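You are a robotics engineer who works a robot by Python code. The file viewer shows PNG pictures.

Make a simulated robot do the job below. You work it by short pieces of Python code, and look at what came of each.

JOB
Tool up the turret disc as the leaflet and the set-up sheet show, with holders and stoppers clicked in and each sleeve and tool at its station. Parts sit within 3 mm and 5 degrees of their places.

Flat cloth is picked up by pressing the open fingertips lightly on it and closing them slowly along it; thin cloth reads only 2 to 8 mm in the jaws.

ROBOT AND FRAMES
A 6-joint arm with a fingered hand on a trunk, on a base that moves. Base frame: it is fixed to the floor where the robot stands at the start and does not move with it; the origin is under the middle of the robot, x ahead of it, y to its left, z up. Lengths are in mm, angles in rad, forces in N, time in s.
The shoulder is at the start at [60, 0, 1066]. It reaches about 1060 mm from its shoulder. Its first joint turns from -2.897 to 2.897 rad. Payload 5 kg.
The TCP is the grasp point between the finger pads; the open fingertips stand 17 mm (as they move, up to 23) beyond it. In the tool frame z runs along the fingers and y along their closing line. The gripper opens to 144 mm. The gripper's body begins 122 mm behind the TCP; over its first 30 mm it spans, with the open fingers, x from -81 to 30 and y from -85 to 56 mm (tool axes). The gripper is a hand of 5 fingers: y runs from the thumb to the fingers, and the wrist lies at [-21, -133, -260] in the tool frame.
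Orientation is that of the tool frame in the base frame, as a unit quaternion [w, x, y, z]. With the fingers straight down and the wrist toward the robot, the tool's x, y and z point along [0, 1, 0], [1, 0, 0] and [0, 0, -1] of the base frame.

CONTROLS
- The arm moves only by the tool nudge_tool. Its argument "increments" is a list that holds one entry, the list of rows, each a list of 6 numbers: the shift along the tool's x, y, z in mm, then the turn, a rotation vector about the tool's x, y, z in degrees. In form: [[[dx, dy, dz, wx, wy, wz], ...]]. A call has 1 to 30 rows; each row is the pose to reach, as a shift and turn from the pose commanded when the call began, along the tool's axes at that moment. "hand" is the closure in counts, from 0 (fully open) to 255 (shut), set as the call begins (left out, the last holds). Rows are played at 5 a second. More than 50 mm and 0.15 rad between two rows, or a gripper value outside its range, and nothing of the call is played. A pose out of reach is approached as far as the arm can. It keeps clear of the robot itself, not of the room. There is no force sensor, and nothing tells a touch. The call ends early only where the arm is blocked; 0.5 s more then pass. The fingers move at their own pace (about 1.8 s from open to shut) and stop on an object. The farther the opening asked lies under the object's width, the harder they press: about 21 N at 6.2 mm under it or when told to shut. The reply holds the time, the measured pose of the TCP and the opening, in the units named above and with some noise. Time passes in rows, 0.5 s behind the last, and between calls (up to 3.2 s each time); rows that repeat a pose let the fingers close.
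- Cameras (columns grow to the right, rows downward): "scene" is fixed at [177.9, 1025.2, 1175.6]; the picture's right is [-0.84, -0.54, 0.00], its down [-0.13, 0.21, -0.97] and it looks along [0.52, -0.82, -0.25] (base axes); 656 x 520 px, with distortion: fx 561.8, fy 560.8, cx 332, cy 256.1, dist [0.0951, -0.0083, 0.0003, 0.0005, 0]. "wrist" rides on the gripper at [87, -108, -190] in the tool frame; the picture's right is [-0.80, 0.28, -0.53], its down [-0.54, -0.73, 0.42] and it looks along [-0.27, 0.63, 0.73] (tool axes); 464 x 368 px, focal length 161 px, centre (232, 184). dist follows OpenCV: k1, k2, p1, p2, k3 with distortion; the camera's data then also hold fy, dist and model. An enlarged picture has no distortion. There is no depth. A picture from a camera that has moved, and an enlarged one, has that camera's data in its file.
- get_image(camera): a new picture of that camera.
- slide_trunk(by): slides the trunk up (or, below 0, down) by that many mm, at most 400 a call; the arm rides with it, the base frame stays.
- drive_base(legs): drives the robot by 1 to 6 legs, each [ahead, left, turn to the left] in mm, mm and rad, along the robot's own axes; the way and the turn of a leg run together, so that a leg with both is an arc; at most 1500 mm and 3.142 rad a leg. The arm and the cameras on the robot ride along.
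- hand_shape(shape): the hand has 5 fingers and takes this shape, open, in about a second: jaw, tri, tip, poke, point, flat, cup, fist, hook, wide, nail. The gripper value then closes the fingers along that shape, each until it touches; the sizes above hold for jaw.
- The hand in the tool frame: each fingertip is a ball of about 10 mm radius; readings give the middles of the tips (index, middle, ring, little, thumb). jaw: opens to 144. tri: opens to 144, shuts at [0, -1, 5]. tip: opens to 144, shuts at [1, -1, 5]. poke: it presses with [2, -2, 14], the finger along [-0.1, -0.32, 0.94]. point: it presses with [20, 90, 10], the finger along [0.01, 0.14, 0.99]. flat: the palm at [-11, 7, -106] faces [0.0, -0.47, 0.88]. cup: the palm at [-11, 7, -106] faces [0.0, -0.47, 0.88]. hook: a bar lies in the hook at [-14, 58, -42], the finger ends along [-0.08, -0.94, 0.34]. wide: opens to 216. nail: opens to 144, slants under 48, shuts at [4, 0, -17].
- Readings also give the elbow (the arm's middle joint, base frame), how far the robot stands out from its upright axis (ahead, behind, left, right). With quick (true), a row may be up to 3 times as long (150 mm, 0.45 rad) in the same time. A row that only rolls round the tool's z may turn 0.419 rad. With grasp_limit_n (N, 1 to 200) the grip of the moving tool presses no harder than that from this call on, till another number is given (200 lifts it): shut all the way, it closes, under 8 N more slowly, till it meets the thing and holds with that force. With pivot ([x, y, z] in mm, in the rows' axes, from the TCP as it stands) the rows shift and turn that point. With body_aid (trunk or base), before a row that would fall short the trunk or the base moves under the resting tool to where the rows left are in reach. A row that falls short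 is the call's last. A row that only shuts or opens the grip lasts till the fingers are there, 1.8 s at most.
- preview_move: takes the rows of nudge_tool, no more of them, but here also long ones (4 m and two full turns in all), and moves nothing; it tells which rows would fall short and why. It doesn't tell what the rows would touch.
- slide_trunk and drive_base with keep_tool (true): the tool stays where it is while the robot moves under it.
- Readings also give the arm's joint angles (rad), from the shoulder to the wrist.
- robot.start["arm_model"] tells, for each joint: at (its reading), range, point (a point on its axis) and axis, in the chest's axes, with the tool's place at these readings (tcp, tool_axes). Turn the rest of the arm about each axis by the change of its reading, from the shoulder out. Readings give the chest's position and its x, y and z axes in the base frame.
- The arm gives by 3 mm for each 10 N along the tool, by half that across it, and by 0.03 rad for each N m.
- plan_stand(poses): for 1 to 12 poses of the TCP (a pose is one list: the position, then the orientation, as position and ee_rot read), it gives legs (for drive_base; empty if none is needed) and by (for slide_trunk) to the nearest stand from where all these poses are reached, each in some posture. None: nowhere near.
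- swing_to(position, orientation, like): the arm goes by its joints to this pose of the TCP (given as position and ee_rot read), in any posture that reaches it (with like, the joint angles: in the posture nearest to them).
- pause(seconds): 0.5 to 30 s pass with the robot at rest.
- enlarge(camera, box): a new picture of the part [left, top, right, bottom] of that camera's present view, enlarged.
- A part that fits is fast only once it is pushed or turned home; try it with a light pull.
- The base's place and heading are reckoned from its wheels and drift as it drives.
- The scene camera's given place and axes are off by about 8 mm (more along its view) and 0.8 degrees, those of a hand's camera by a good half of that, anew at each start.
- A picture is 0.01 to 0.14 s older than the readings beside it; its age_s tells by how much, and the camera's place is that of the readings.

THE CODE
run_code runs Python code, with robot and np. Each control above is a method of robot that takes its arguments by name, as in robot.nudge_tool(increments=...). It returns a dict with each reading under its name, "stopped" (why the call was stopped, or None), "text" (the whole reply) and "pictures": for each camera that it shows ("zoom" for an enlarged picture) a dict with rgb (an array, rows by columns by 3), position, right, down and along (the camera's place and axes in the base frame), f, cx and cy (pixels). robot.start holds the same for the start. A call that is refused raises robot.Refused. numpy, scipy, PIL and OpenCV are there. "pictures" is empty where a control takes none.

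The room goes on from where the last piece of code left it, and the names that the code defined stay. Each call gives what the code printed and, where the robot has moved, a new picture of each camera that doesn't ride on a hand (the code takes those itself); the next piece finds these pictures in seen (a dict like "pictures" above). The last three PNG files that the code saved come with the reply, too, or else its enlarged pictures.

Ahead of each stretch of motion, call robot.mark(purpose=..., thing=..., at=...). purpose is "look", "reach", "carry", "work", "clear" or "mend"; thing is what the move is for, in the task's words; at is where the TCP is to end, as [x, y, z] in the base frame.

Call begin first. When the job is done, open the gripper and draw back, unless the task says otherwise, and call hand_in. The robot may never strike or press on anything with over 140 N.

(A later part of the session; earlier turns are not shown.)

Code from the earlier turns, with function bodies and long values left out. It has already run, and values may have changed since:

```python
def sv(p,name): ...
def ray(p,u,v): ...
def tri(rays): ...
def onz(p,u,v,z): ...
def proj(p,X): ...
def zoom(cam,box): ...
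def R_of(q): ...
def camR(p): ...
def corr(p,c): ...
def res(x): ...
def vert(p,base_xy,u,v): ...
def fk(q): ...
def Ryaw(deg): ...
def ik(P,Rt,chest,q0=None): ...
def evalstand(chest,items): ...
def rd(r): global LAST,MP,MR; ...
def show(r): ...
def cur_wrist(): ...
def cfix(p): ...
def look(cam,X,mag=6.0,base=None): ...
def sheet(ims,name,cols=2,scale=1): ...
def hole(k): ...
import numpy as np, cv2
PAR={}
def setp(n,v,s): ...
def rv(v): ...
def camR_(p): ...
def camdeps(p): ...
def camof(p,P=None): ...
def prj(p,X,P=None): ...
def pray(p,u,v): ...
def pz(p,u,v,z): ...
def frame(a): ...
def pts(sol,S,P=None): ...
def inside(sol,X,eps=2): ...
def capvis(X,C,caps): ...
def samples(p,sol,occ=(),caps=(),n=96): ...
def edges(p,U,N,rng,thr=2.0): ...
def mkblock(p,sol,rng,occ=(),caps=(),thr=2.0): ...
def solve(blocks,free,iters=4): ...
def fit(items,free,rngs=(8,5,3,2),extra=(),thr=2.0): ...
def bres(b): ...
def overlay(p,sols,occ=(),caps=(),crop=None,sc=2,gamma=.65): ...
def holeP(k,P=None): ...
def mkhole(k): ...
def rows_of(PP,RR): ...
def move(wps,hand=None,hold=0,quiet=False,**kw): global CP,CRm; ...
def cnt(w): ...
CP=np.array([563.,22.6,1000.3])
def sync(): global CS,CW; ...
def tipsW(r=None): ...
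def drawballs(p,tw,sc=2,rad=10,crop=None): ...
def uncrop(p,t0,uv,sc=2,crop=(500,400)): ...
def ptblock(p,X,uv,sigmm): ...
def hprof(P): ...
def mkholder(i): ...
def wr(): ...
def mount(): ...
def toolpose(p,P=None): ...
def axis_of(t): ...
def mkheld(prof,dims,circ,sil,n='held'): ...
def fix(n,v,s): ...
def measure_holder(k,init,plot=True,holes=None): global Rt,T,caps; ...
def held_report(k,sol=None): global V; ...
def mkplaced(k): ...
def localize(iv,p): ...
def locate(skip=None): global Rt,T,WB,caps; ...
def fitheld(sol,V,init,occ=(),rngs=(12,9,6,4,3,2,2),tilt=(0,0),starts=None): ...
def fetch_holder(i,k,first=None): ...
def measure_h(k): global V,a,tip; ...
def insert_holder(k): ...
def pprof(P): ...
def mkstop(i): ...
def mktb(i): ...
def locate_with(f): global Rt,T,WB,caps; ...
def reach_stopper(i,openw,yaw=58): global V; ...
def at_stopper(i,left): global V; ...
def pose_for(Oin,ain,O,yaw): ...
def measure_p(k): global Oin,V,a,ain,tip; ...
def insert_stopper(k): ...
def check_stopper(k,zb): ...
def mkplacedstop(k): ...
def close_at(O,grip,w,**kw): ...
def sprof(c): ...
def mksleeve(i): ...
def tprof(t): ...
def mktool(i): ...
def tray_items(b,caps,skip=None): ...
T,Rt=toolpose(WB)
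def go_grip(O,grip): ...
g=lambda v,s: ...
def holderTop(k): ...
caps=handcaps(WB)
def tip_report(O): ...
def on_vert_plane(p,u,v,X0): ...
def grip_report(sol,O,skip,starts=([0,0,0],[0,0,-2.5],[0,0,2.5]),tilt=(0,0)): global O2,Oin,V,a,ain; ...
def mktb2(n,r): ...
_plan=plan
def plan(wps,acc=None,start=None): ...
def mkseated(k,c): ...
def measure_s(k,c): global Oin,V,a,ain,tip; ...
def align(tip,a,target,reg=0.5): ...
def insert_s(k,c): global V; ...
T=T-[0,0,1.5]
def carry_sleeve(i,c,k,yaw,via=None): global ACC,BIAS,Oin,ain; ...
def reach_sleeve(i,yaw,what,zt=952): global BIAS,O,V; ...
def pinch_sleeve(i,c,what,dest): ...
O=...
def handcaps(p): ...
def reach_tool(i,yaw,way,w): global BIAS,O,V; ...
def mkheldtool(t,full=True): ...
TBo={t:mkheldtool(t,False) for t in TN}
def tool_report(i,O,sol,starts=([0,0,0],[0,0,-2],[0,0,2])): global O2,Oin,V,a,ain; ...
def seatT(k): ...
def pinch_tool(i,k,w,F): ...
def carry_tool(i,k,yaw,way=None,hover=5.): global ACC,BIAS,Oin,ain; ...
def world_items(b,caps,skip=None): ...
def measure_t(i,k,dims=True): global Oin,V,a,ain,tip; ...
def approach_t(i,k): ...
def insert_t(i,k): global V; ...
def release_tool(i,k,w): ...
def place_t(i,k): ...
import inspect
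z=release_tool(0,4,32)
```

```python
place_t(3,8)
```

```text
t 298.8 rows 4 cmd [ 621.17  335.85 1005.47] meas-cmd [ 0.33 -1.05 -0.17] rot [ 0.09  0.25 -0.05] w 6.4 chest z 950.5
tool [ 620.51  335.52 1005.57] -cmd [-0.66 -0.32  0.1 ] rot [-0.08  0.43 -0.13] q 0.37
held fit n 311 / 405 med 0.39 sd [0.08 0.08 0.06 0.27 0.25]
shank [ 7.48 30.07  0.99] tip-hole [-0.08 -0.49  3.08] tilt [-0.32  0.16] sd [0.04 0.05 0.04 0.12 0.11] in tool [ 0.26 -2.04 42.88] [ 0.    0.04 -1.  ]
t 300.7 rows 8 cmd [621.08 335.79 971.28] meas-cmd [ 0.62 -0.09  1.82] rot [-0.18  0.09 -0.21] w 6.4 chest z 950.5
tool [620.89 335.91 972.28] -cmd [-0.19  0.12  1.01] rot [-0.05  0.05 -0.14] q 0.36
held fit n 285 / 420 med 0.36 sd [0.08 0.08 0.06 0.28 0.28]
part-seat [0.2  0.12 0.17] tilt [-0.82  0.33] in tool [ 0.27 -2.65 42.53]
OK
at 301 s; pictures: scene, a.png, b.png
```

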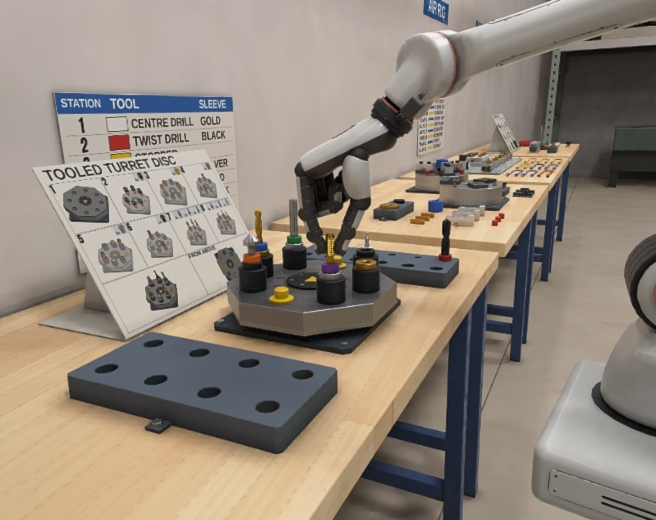

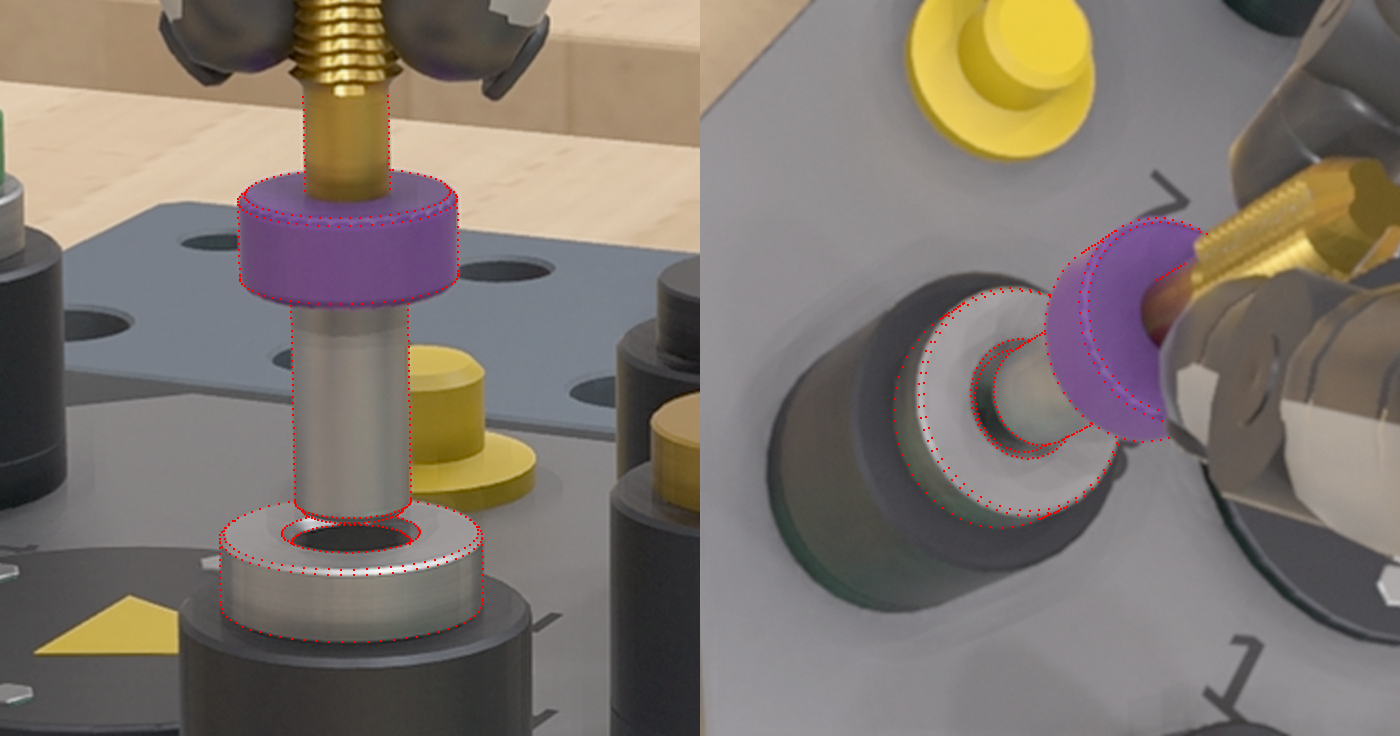

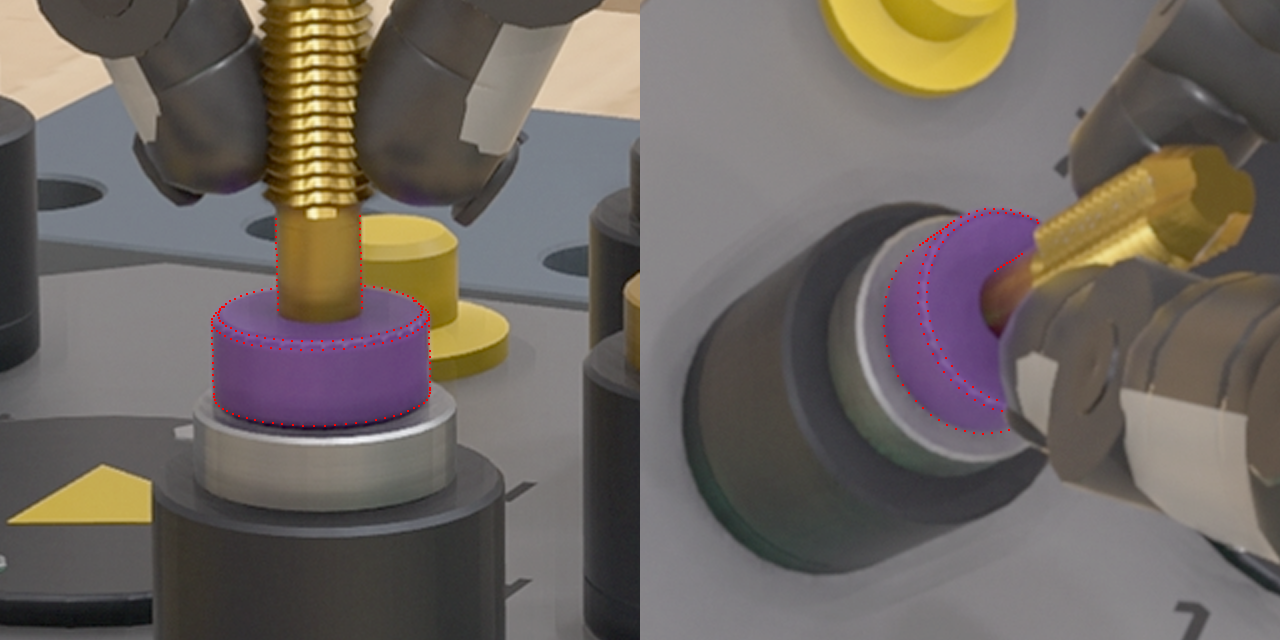

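```python
z=release_tool(3,8,36)
reach_tool(5,-40,lambda Rp:[(np.r_[CP[:2],z+12],None,110,14),(np.r_[PAR['tl5']+[5,75],1002],Rp,230,30)],36)
```

```text
w 38.6
t 306.5 rows 18 cmd [592.89 -79.27 924.33] meas-cmd [ 0.21 -1.73  1.57] rot [-0.36 -0.04  0.21] w 38.6 chest z 949.8
tool [593.95 -80.08 924.74] -cmd [ 1.06 -0.81  0.41] rot [-0.46  0.    0.04] q 0.36
O in tool [ 1.02 -2.74 72.39]
t 307.6 rows 3 cmd [591.58 -78.57 914.22] meas-cmd [-0.48  0.07  1.48] rot [-0.36 -0.04  0.21] w 38.6 chest z 949.8
[[0.3, 28.7, 4.8], [-12.4, -6.3, -66.5], [-35.2, -9.7, -78.7], [-52.3, -12.1, -88.0], [-0.1, -30.0, 4.2]]
tool [592.28 -78.21 914.5 ] -cmd [0.69 0.35 0.28] rot [-0.46 -0.03  0.02] q 0.36
h 57.5 r 28.6; h 57.8 r 30.1; O in tool [ 0.58 -0.24 62.17]
at 308 s; pictures: scene, a.png
```

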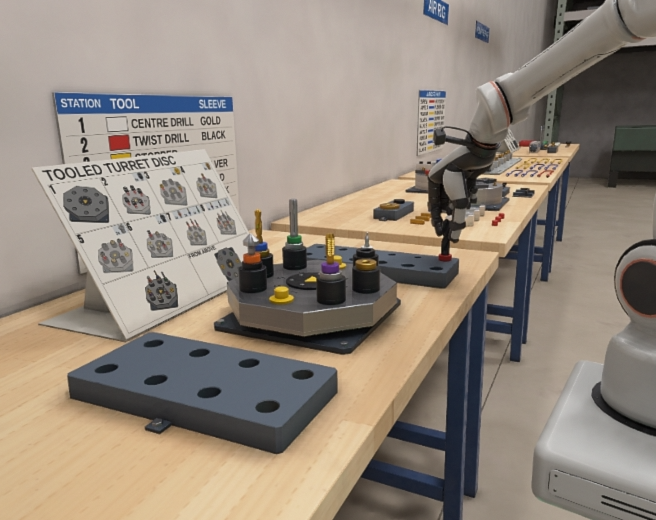

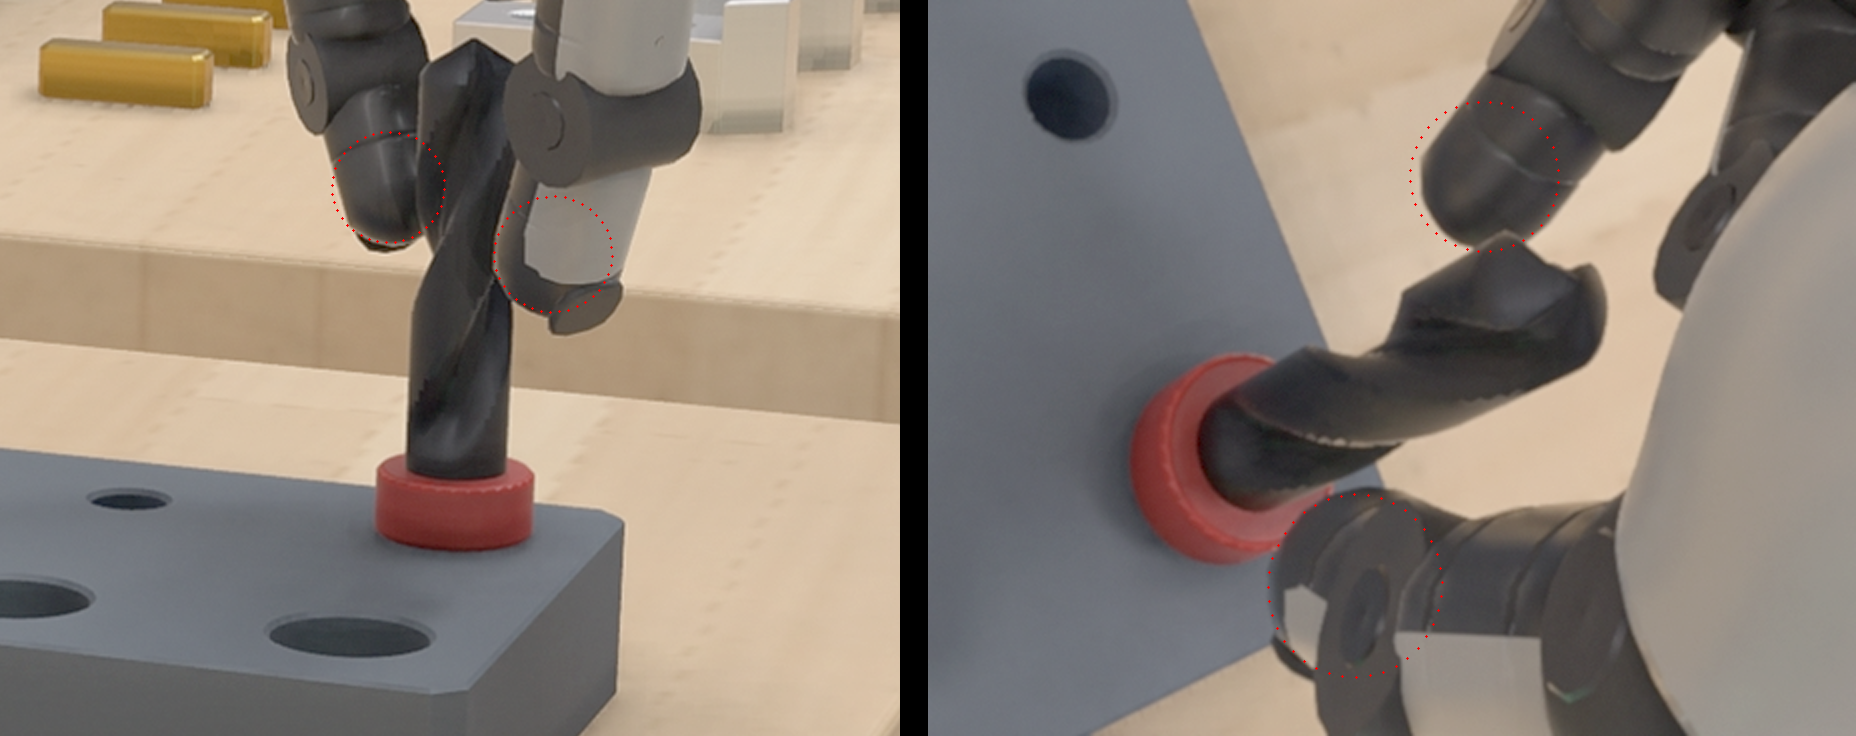

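```python
pinch_tool(5,2,0,14)
```

```text
t 310.2 rows 1 cmd [591.58 -78.57 914.22] meas-cmd [ 0.12 -0.03  0.58] rot [-0.26  0.01  0.05] w 13.9 chest z 949.7
t 310.2 stop None pos [591.7, -78.6, 914.8] rot [0.002, 0.906, 0.423, -0.001] w 13.9 tips [2.6, 14.3, 5.3] [-10.8, -5.0, -81.7] [-0.1, -18.5, 4.0] q [0.616, -0.164, 0.0, 2.154, -0.255, 0.588, 0.003] chest [111.8, 207.3, 949.7]
tool [592.07 -77.77 914.27] -cmd [0.49 0.8  0.05] rot [-0.46 -0.02 -0.  ] q 0.35
held fit n 294 / 451 med 0.52 sd [0.07 0.1  0.09 0.39 0.3 ]
O [592.35 -77.13 852.25] moved [-0.15  0.98 -0.08] tilt [0.83 0.17] in tool [ 1.04 -0.53 62.02] [-0.02  0.02 -1.  ]
h 56.9 r 14.1; h 57.7 r 19.0; 
t 311.3 rows 4 cmd [591.56 -78.7  934.22] meas-cmd [ 0.14 -0.2  -0.12] rot [-0.26  0.01  0.05] w 13.9 chest z 949.8
t 311.3 stop None pos [591.7, -78.9, 934.1] rot [0.002, 0.906, 0.423, -0.001] w 13.9 tips [2.6, 14.3, 5.3] [-12.5, -3.4, -82.6] [-0.1, -18.5, 4.0] q [0.618, -0.182, 0.0, 2.117, -0.262, 0.648, -0.024] chest [111.8, 207.3, 949.8]
tool [592.36 -77.84 934.1 ] -cmd [ 0.8   0.86 -0.12] rot [-0.51 -0.06 -0.  ] q 0.33
held fit n 296 / 452 med 0.48 sd [0.07 0.1  0.08 0.38 0.29]
O [592.34 -76.61 872.29] moved [-0.16  1.5   0.46] tilt [1.17 0.59] in tool [ 1.31 -1.21 61.8 ] [-0.02  0.03 -1.  ]
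h 56.9 r 14.1; h 57.3 r 18.9;
at 311 s; pictures: scene, a.png
```

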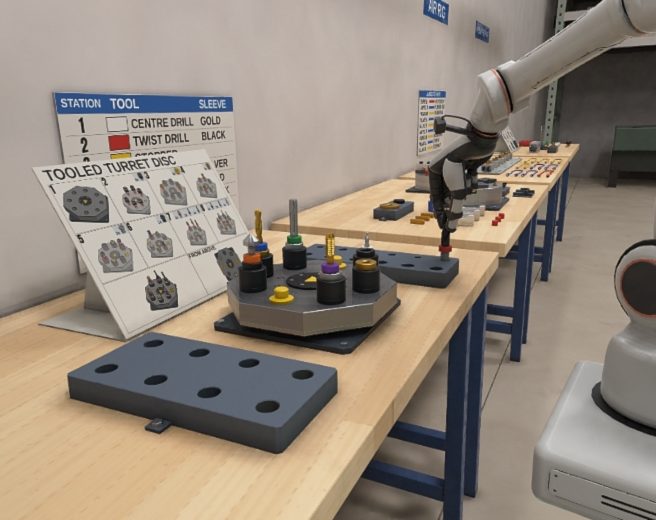

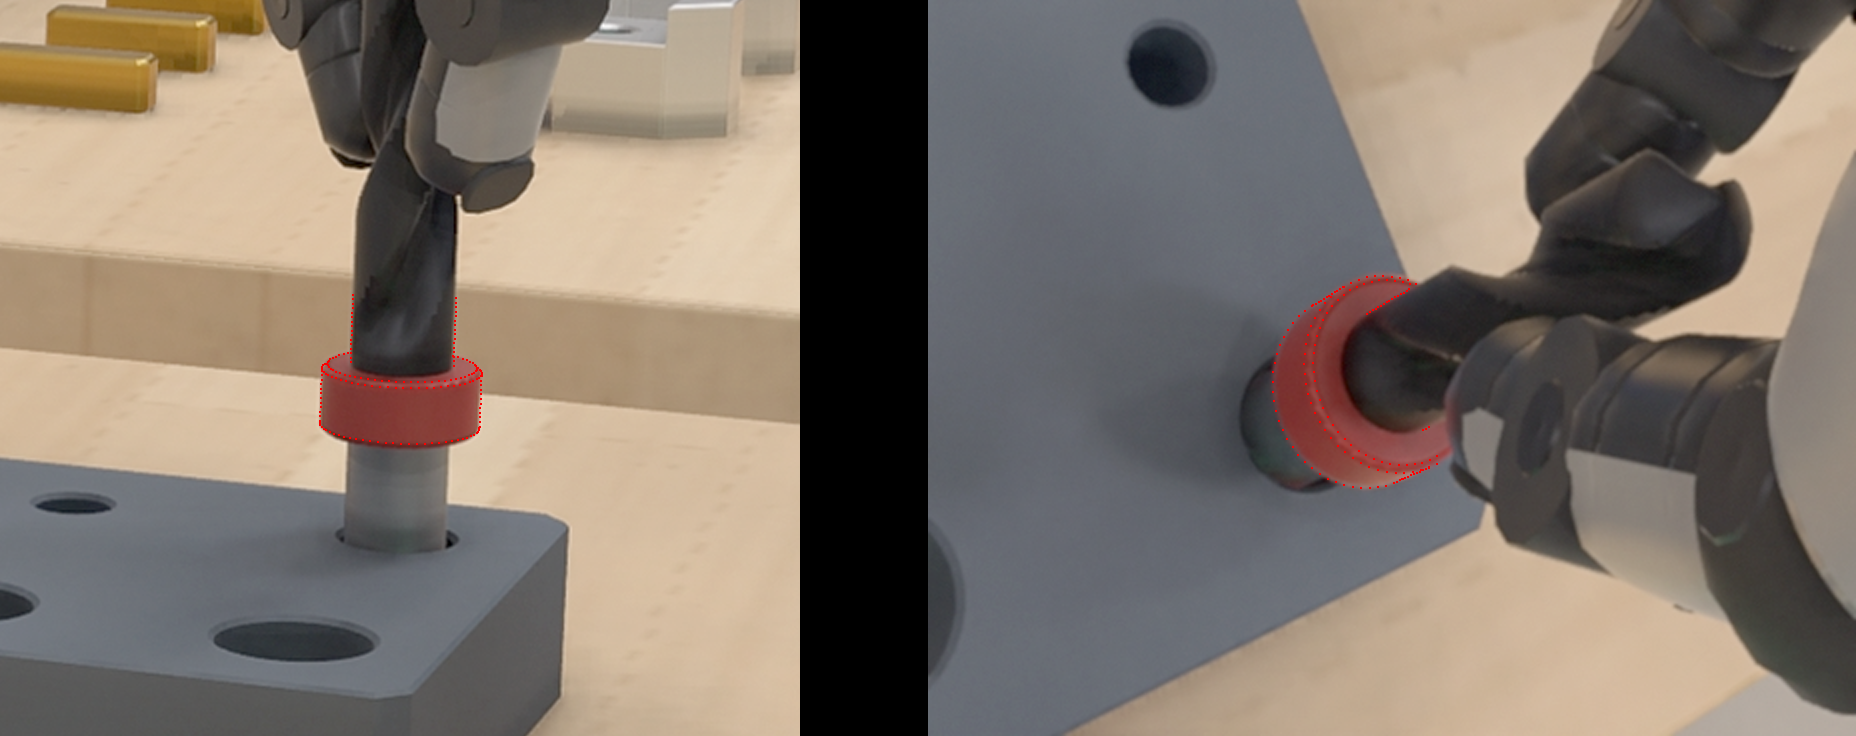

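```python
carry_tool(5,2,20); measure_t(5,2)
```

```text
t 315.2 rows 17 cmd [ 637.71  192.21 1026.8 ] meas-cmd [-1.61  2.09  0.9 ] rot [-0.12  0.23 -0.05] w 14.0 chest z 949.8
tool [ 636.01  194.19 1027.45] -cmd [-1.7   1.97  0.65] rot [-0.13  0.34  0.01] q 0.40
held fit n 298 / 446 med 0.48 sd [0.08 0.08 0.06 0.29 0.28]
shank [ 8.99 30.07  0.97] tip-hole [-3.32  2.04  6.11] tilt [-0.05  0.99] sd [0.04 0.05 0.06 0.14 0.13] in tool [ 1.35 -0.9  61.79] [-0.01  0.01 -1.  ]
at 315 s; pictures: scene, a.png
```

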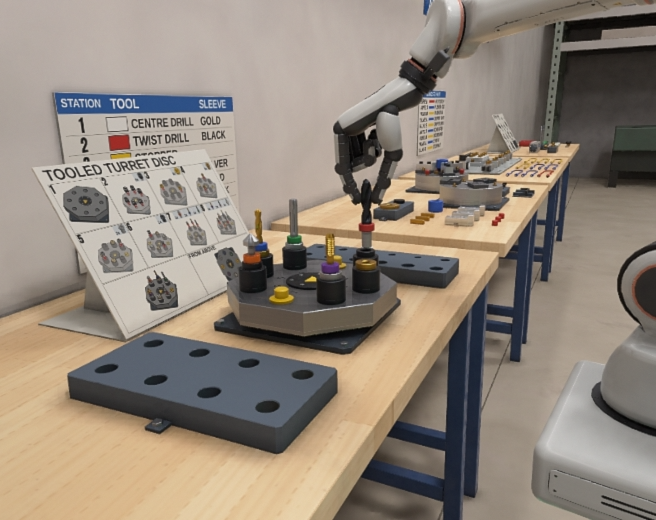

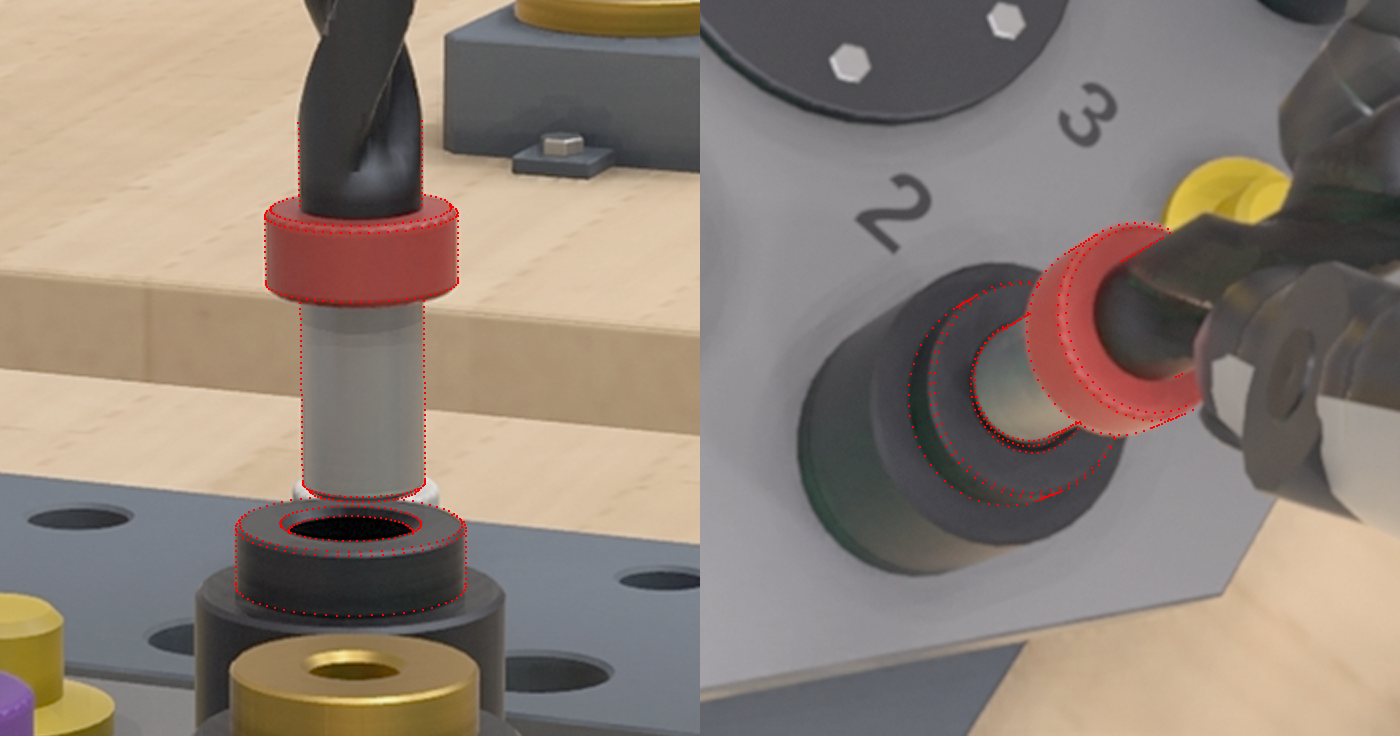

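```python
place_t(5,2)
```

```text
t 315.7 rows 2 cmd [ 638.99  190.99 1024.29] meas-cmd [1.31 0.91 1.01] rot [-0.16  0.23  0.11] w 14.0 chest z 949.7
tool [ 638.77  192.22 1024.85] -cmd [-0.22  1.23  0.56] rot [-0.08  0.42  0.02] q 0.39
held fit n 284 / 447 med 0.45 sd [0.08 0.08 0.06 0.29 0.29]
shank [ 8.99 30.07  0.97] tip-hole [ 1.   -0.02  3.59] tilt [-0.05  0.04] sd [0.05 0.05 0.04 0.13 0.13] in tool [ 1.14 -0.89 61.7 ] [-0.    0.01 -1.  ]
t 317.7 rows 8 cmd [638.06 191.19 989.69] meas-cmd [0.74 0.41 1.71] rot [-0.2   0.27 -0.05] w 14.1 chest z 949.8
tool [638.09 191.62 991.08] -cmd [0.02 0.43 1.39] rot [-0.07  0.27  0.03] q 0.43
held fit n 303 / 452 med 0.47 sd [0.08 0.08 0.07 0.32 0.31]
part-seat [-0.13 -0.02 -0.1 ] tilt [0.59 0.45] in tool [ 1.84 -1.35 61.69]
OK
at 318 s; pictures: scene, a.png, b.png
```

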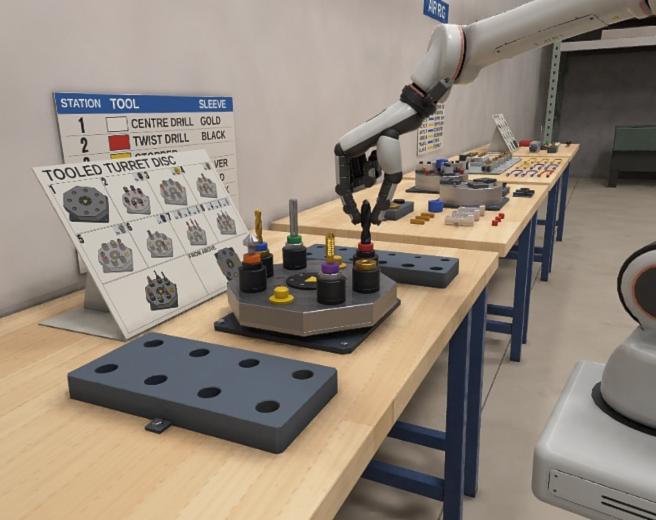

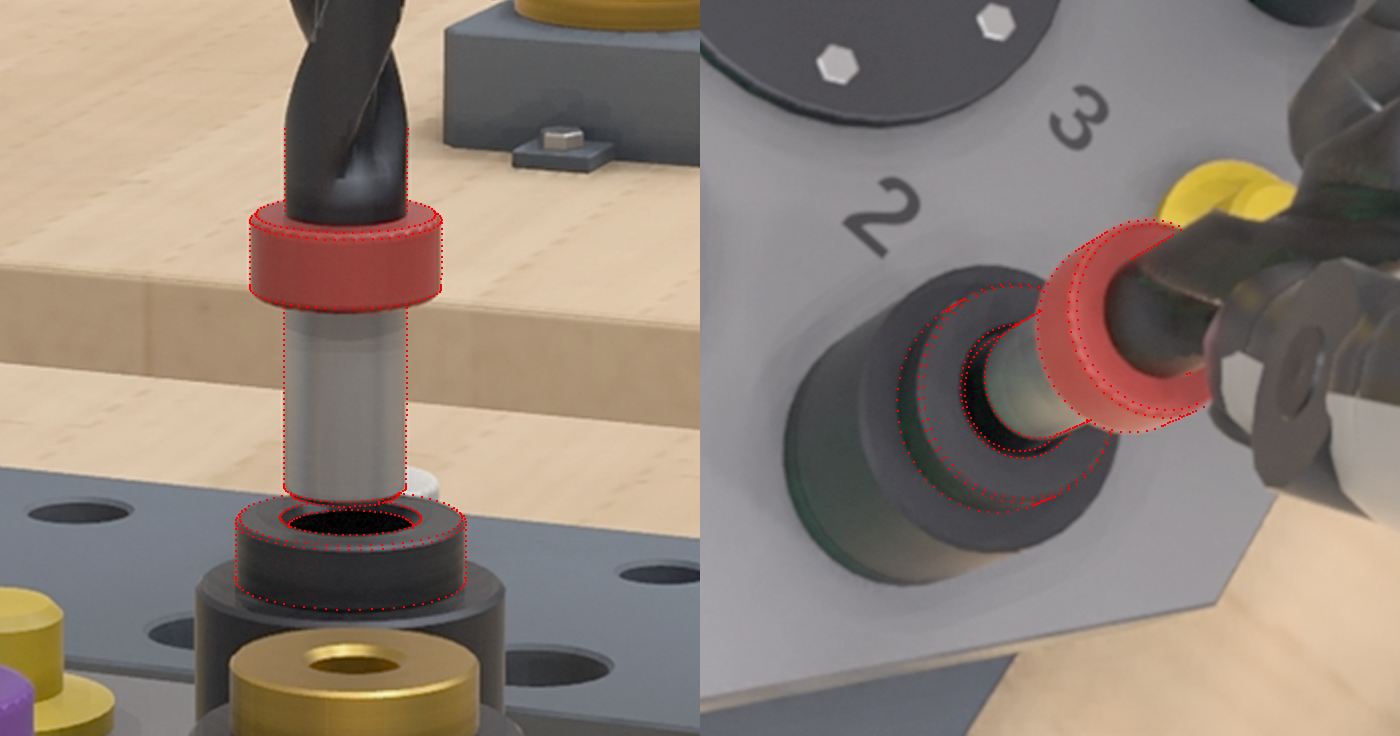

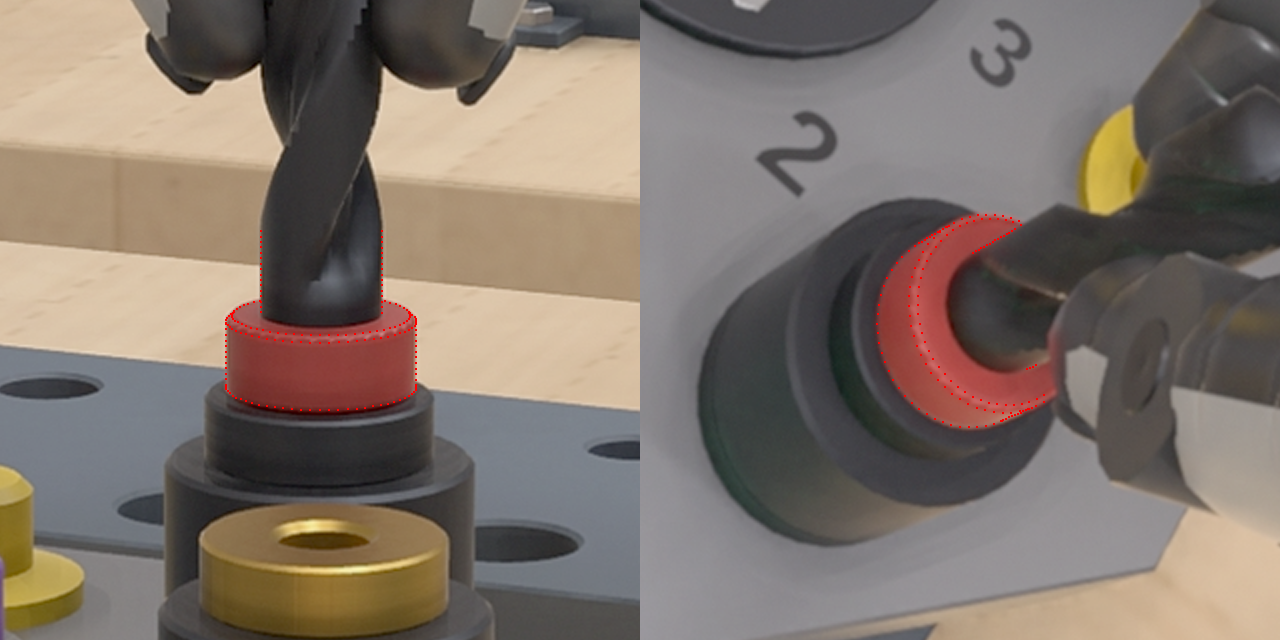

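```python
z=release_tool(5,2,36)
reach_tool(2,-40,lambda Rp:[(np.r_[CP[:2],z+12],None,110,14),(np.r_[PAR['tl2']+[-35,65],985],Rp,230,30)],36)
```

```text
w 36.6
t 323.6 rows 18 cmd [771.48 -56.89 891.33] meas-cmd [-0.98 -0.21 -1.53] rot [-0.1   0.21 -0.1 ] w 36.6 chest z 949.4
tool [772.26 -56.41 891.06] -cmd [ 0.78  0.48 -0.27] rot [-0.19 -0.03  0.08] q 0.42
O in tool [-0.14 -1.43 38.72]
t 324.6 rows 3 cmd [770.37 -57.09 881.57] meas-cmd [ 0.13 -1.51  2.13] rot [-0.1   0.21 -0.1 ] w 36.6 chest z 949.4
[[0.4, 28.9, 6.1], [-12.5, -5.7, -67.6], [-36.4, -9.5, -77.9], [-52.0, -10.2, -88.1], [0.5, -30.5, 3.6]]
tool [771.58 -56.96 881.34] -cmd [ 1.21  0.14 -0.22] rot [-0.18  0.    0.06] q 0.44
h 23.0 r 30.1; h 25.4 r 29.3; O in tool [ 0.69 -1.22 29.01]
at 325 s; pictures: scene, a.png
```

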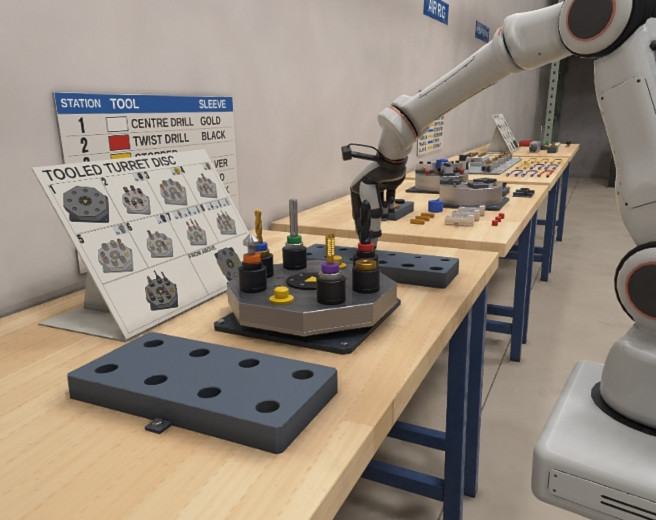

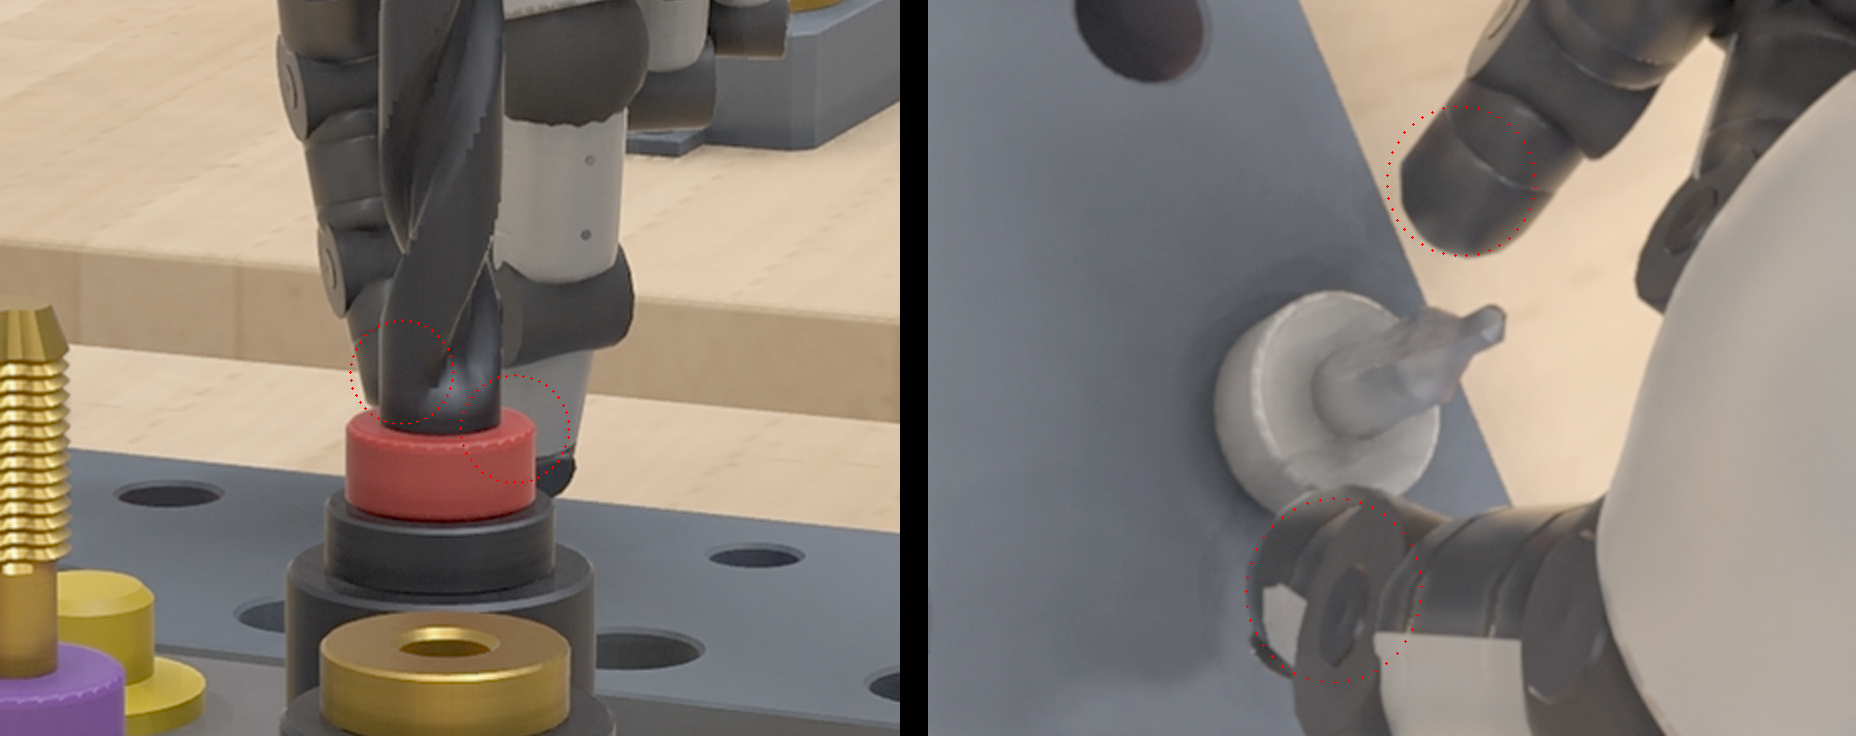

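```python
r=move([],hand=cnt(0),grasp_limit_n=14); show(LAST)
locate_with(lambda b,caps:tray_items(b,caps,('t',2)))
V=[look('scene',O+[0,0,20]),look('wrist',O+[0,0,8],base=WB)]
tip_report(O)
setp('held',np.r_[O,0,0],[5,5,5,5,5])
sheet([V[0],overlay(V[1],[TBo['centre']],(),caps,crop=(928,736),sc=2)],'a.png')
```

```text
t 327.2 rows 1 cmd [770.37 -57.09 881.57] meas-cmd [-0.07 -1.51  2.53] rot [-0.15  0.06 -0.1 ] w 4.0 chest z 949.3
t 327.2 stop None pos [770.3, -58.6, 884.1] rot [0.001, 0.907, 0.422, -0.001] w 4.0 tips [1.6, 9.7, 5.4] [-11.6, -4.1, -82.0] [-0.2, -17.3, 4.6] q [0.384, 0.267, 0.0, 1.738, -0.531, 0.632, 0.408] chest [112.7, 207.3, 949.3]
tool [771.38 -56.95 882.24] -cmd [1.01 0.15 0.68] rot [-0.26 -0.06  0.06] q 0.45
h 24.5 r 10.8; h 25.3 r 16.3; O in tool [ 0.83 -1.11 29.91]
at 327 s; pictures: scene, a.png
```

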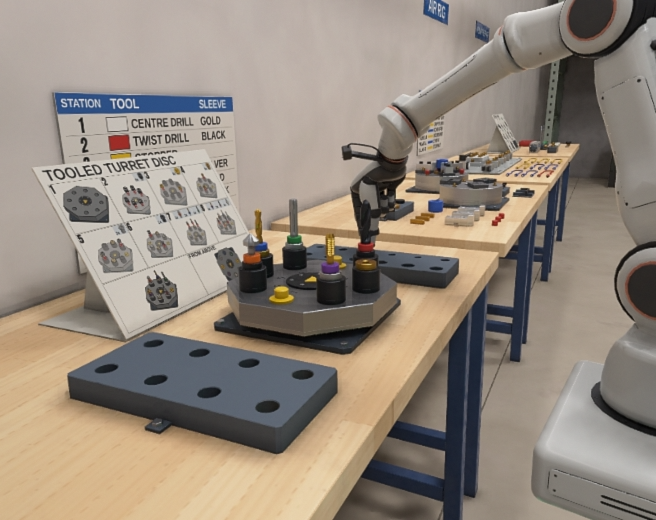

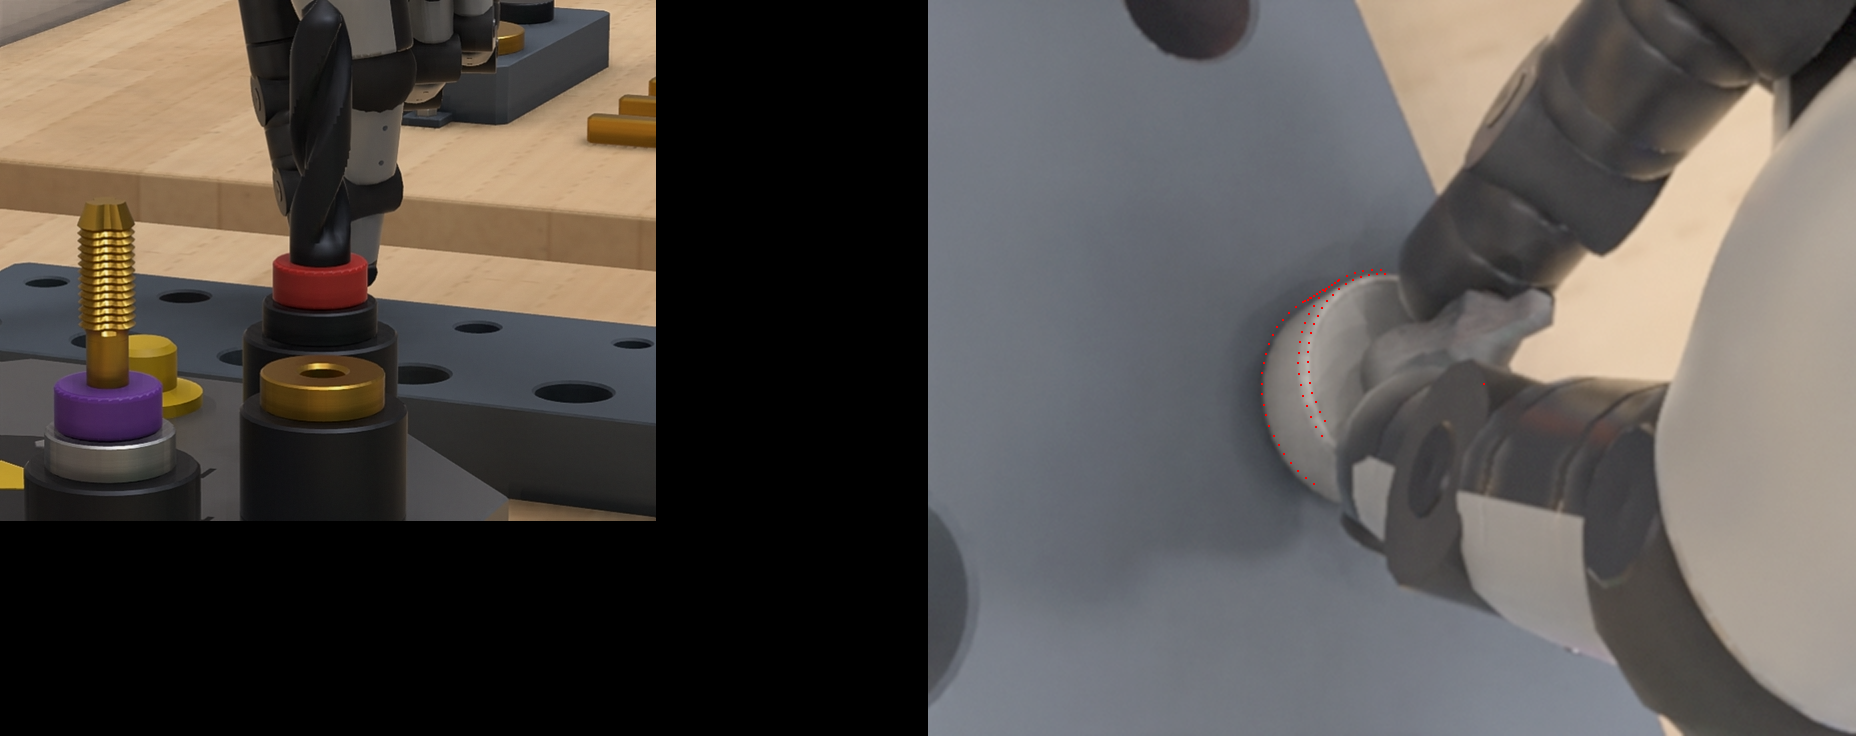

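```python
robot.mark(purpose='carry',thing='centre drill to station 1',at=[float(x) for x in seatT(1)+[0,0,29.5]])
r=move([(CP+[0,0,3],None,20,1),(CP+[0,0,20],None,40)]); show(r)
locate_with(lambda b,caps:tray_items(b,caps,('t',2)))
V=[look('scene',O+[0,0,40]),look('wrist',O+[0,0,28],base=WB)]
tip_report(O+[0,0,20])
setp('held',np.r_[O+[0,0,20],0,0],[5,5,5,5,5])
sheet([V[0],overlay(V[1],[TBo['centre']],(),caps,crop=(928,736),sc=2)],'a.png')
print(type(caps),len(caps)); 
for c in caps: print([np.round(Rt.T@(np.array(x)-T),0) if np.ndim(x) else x for x in c])
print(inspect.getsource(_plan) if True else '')
```

```text
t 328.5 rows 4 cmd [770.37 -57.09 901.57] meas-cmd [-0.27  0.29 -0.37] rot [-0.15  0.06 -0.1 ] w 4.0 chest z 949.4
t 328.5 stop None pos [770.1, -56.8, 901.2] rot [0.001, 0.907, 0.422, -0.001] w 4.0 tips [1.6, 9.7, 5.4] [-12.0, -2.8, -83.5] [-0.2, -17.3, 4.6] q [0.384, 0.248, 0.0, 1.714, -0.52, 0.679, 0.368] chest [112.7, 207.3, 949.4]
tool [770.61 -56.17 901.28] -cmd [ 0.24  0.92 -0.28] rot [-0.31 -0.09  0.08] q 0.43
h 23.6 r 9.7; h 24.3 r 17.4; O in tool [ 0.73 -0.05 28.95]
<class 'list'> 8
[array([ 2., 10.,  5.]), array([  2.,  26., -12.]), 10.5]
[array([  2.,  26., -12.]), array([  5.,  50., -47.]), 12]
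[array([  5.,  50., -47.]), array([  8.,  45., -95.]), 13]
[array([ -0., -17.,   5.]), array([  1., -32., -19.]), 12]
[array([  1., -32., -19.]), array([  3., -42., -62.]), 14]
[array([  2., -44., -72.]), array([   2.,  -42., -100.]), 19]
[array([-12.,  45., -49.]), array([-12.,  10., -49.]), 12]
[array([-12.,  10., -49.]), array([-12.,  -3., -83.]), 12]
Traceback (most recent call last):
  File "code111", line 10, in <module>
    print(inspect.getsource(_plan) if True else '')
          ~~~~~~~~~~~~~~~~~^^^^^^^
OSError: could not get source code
at 329 s; pictures: scene, a.png
```

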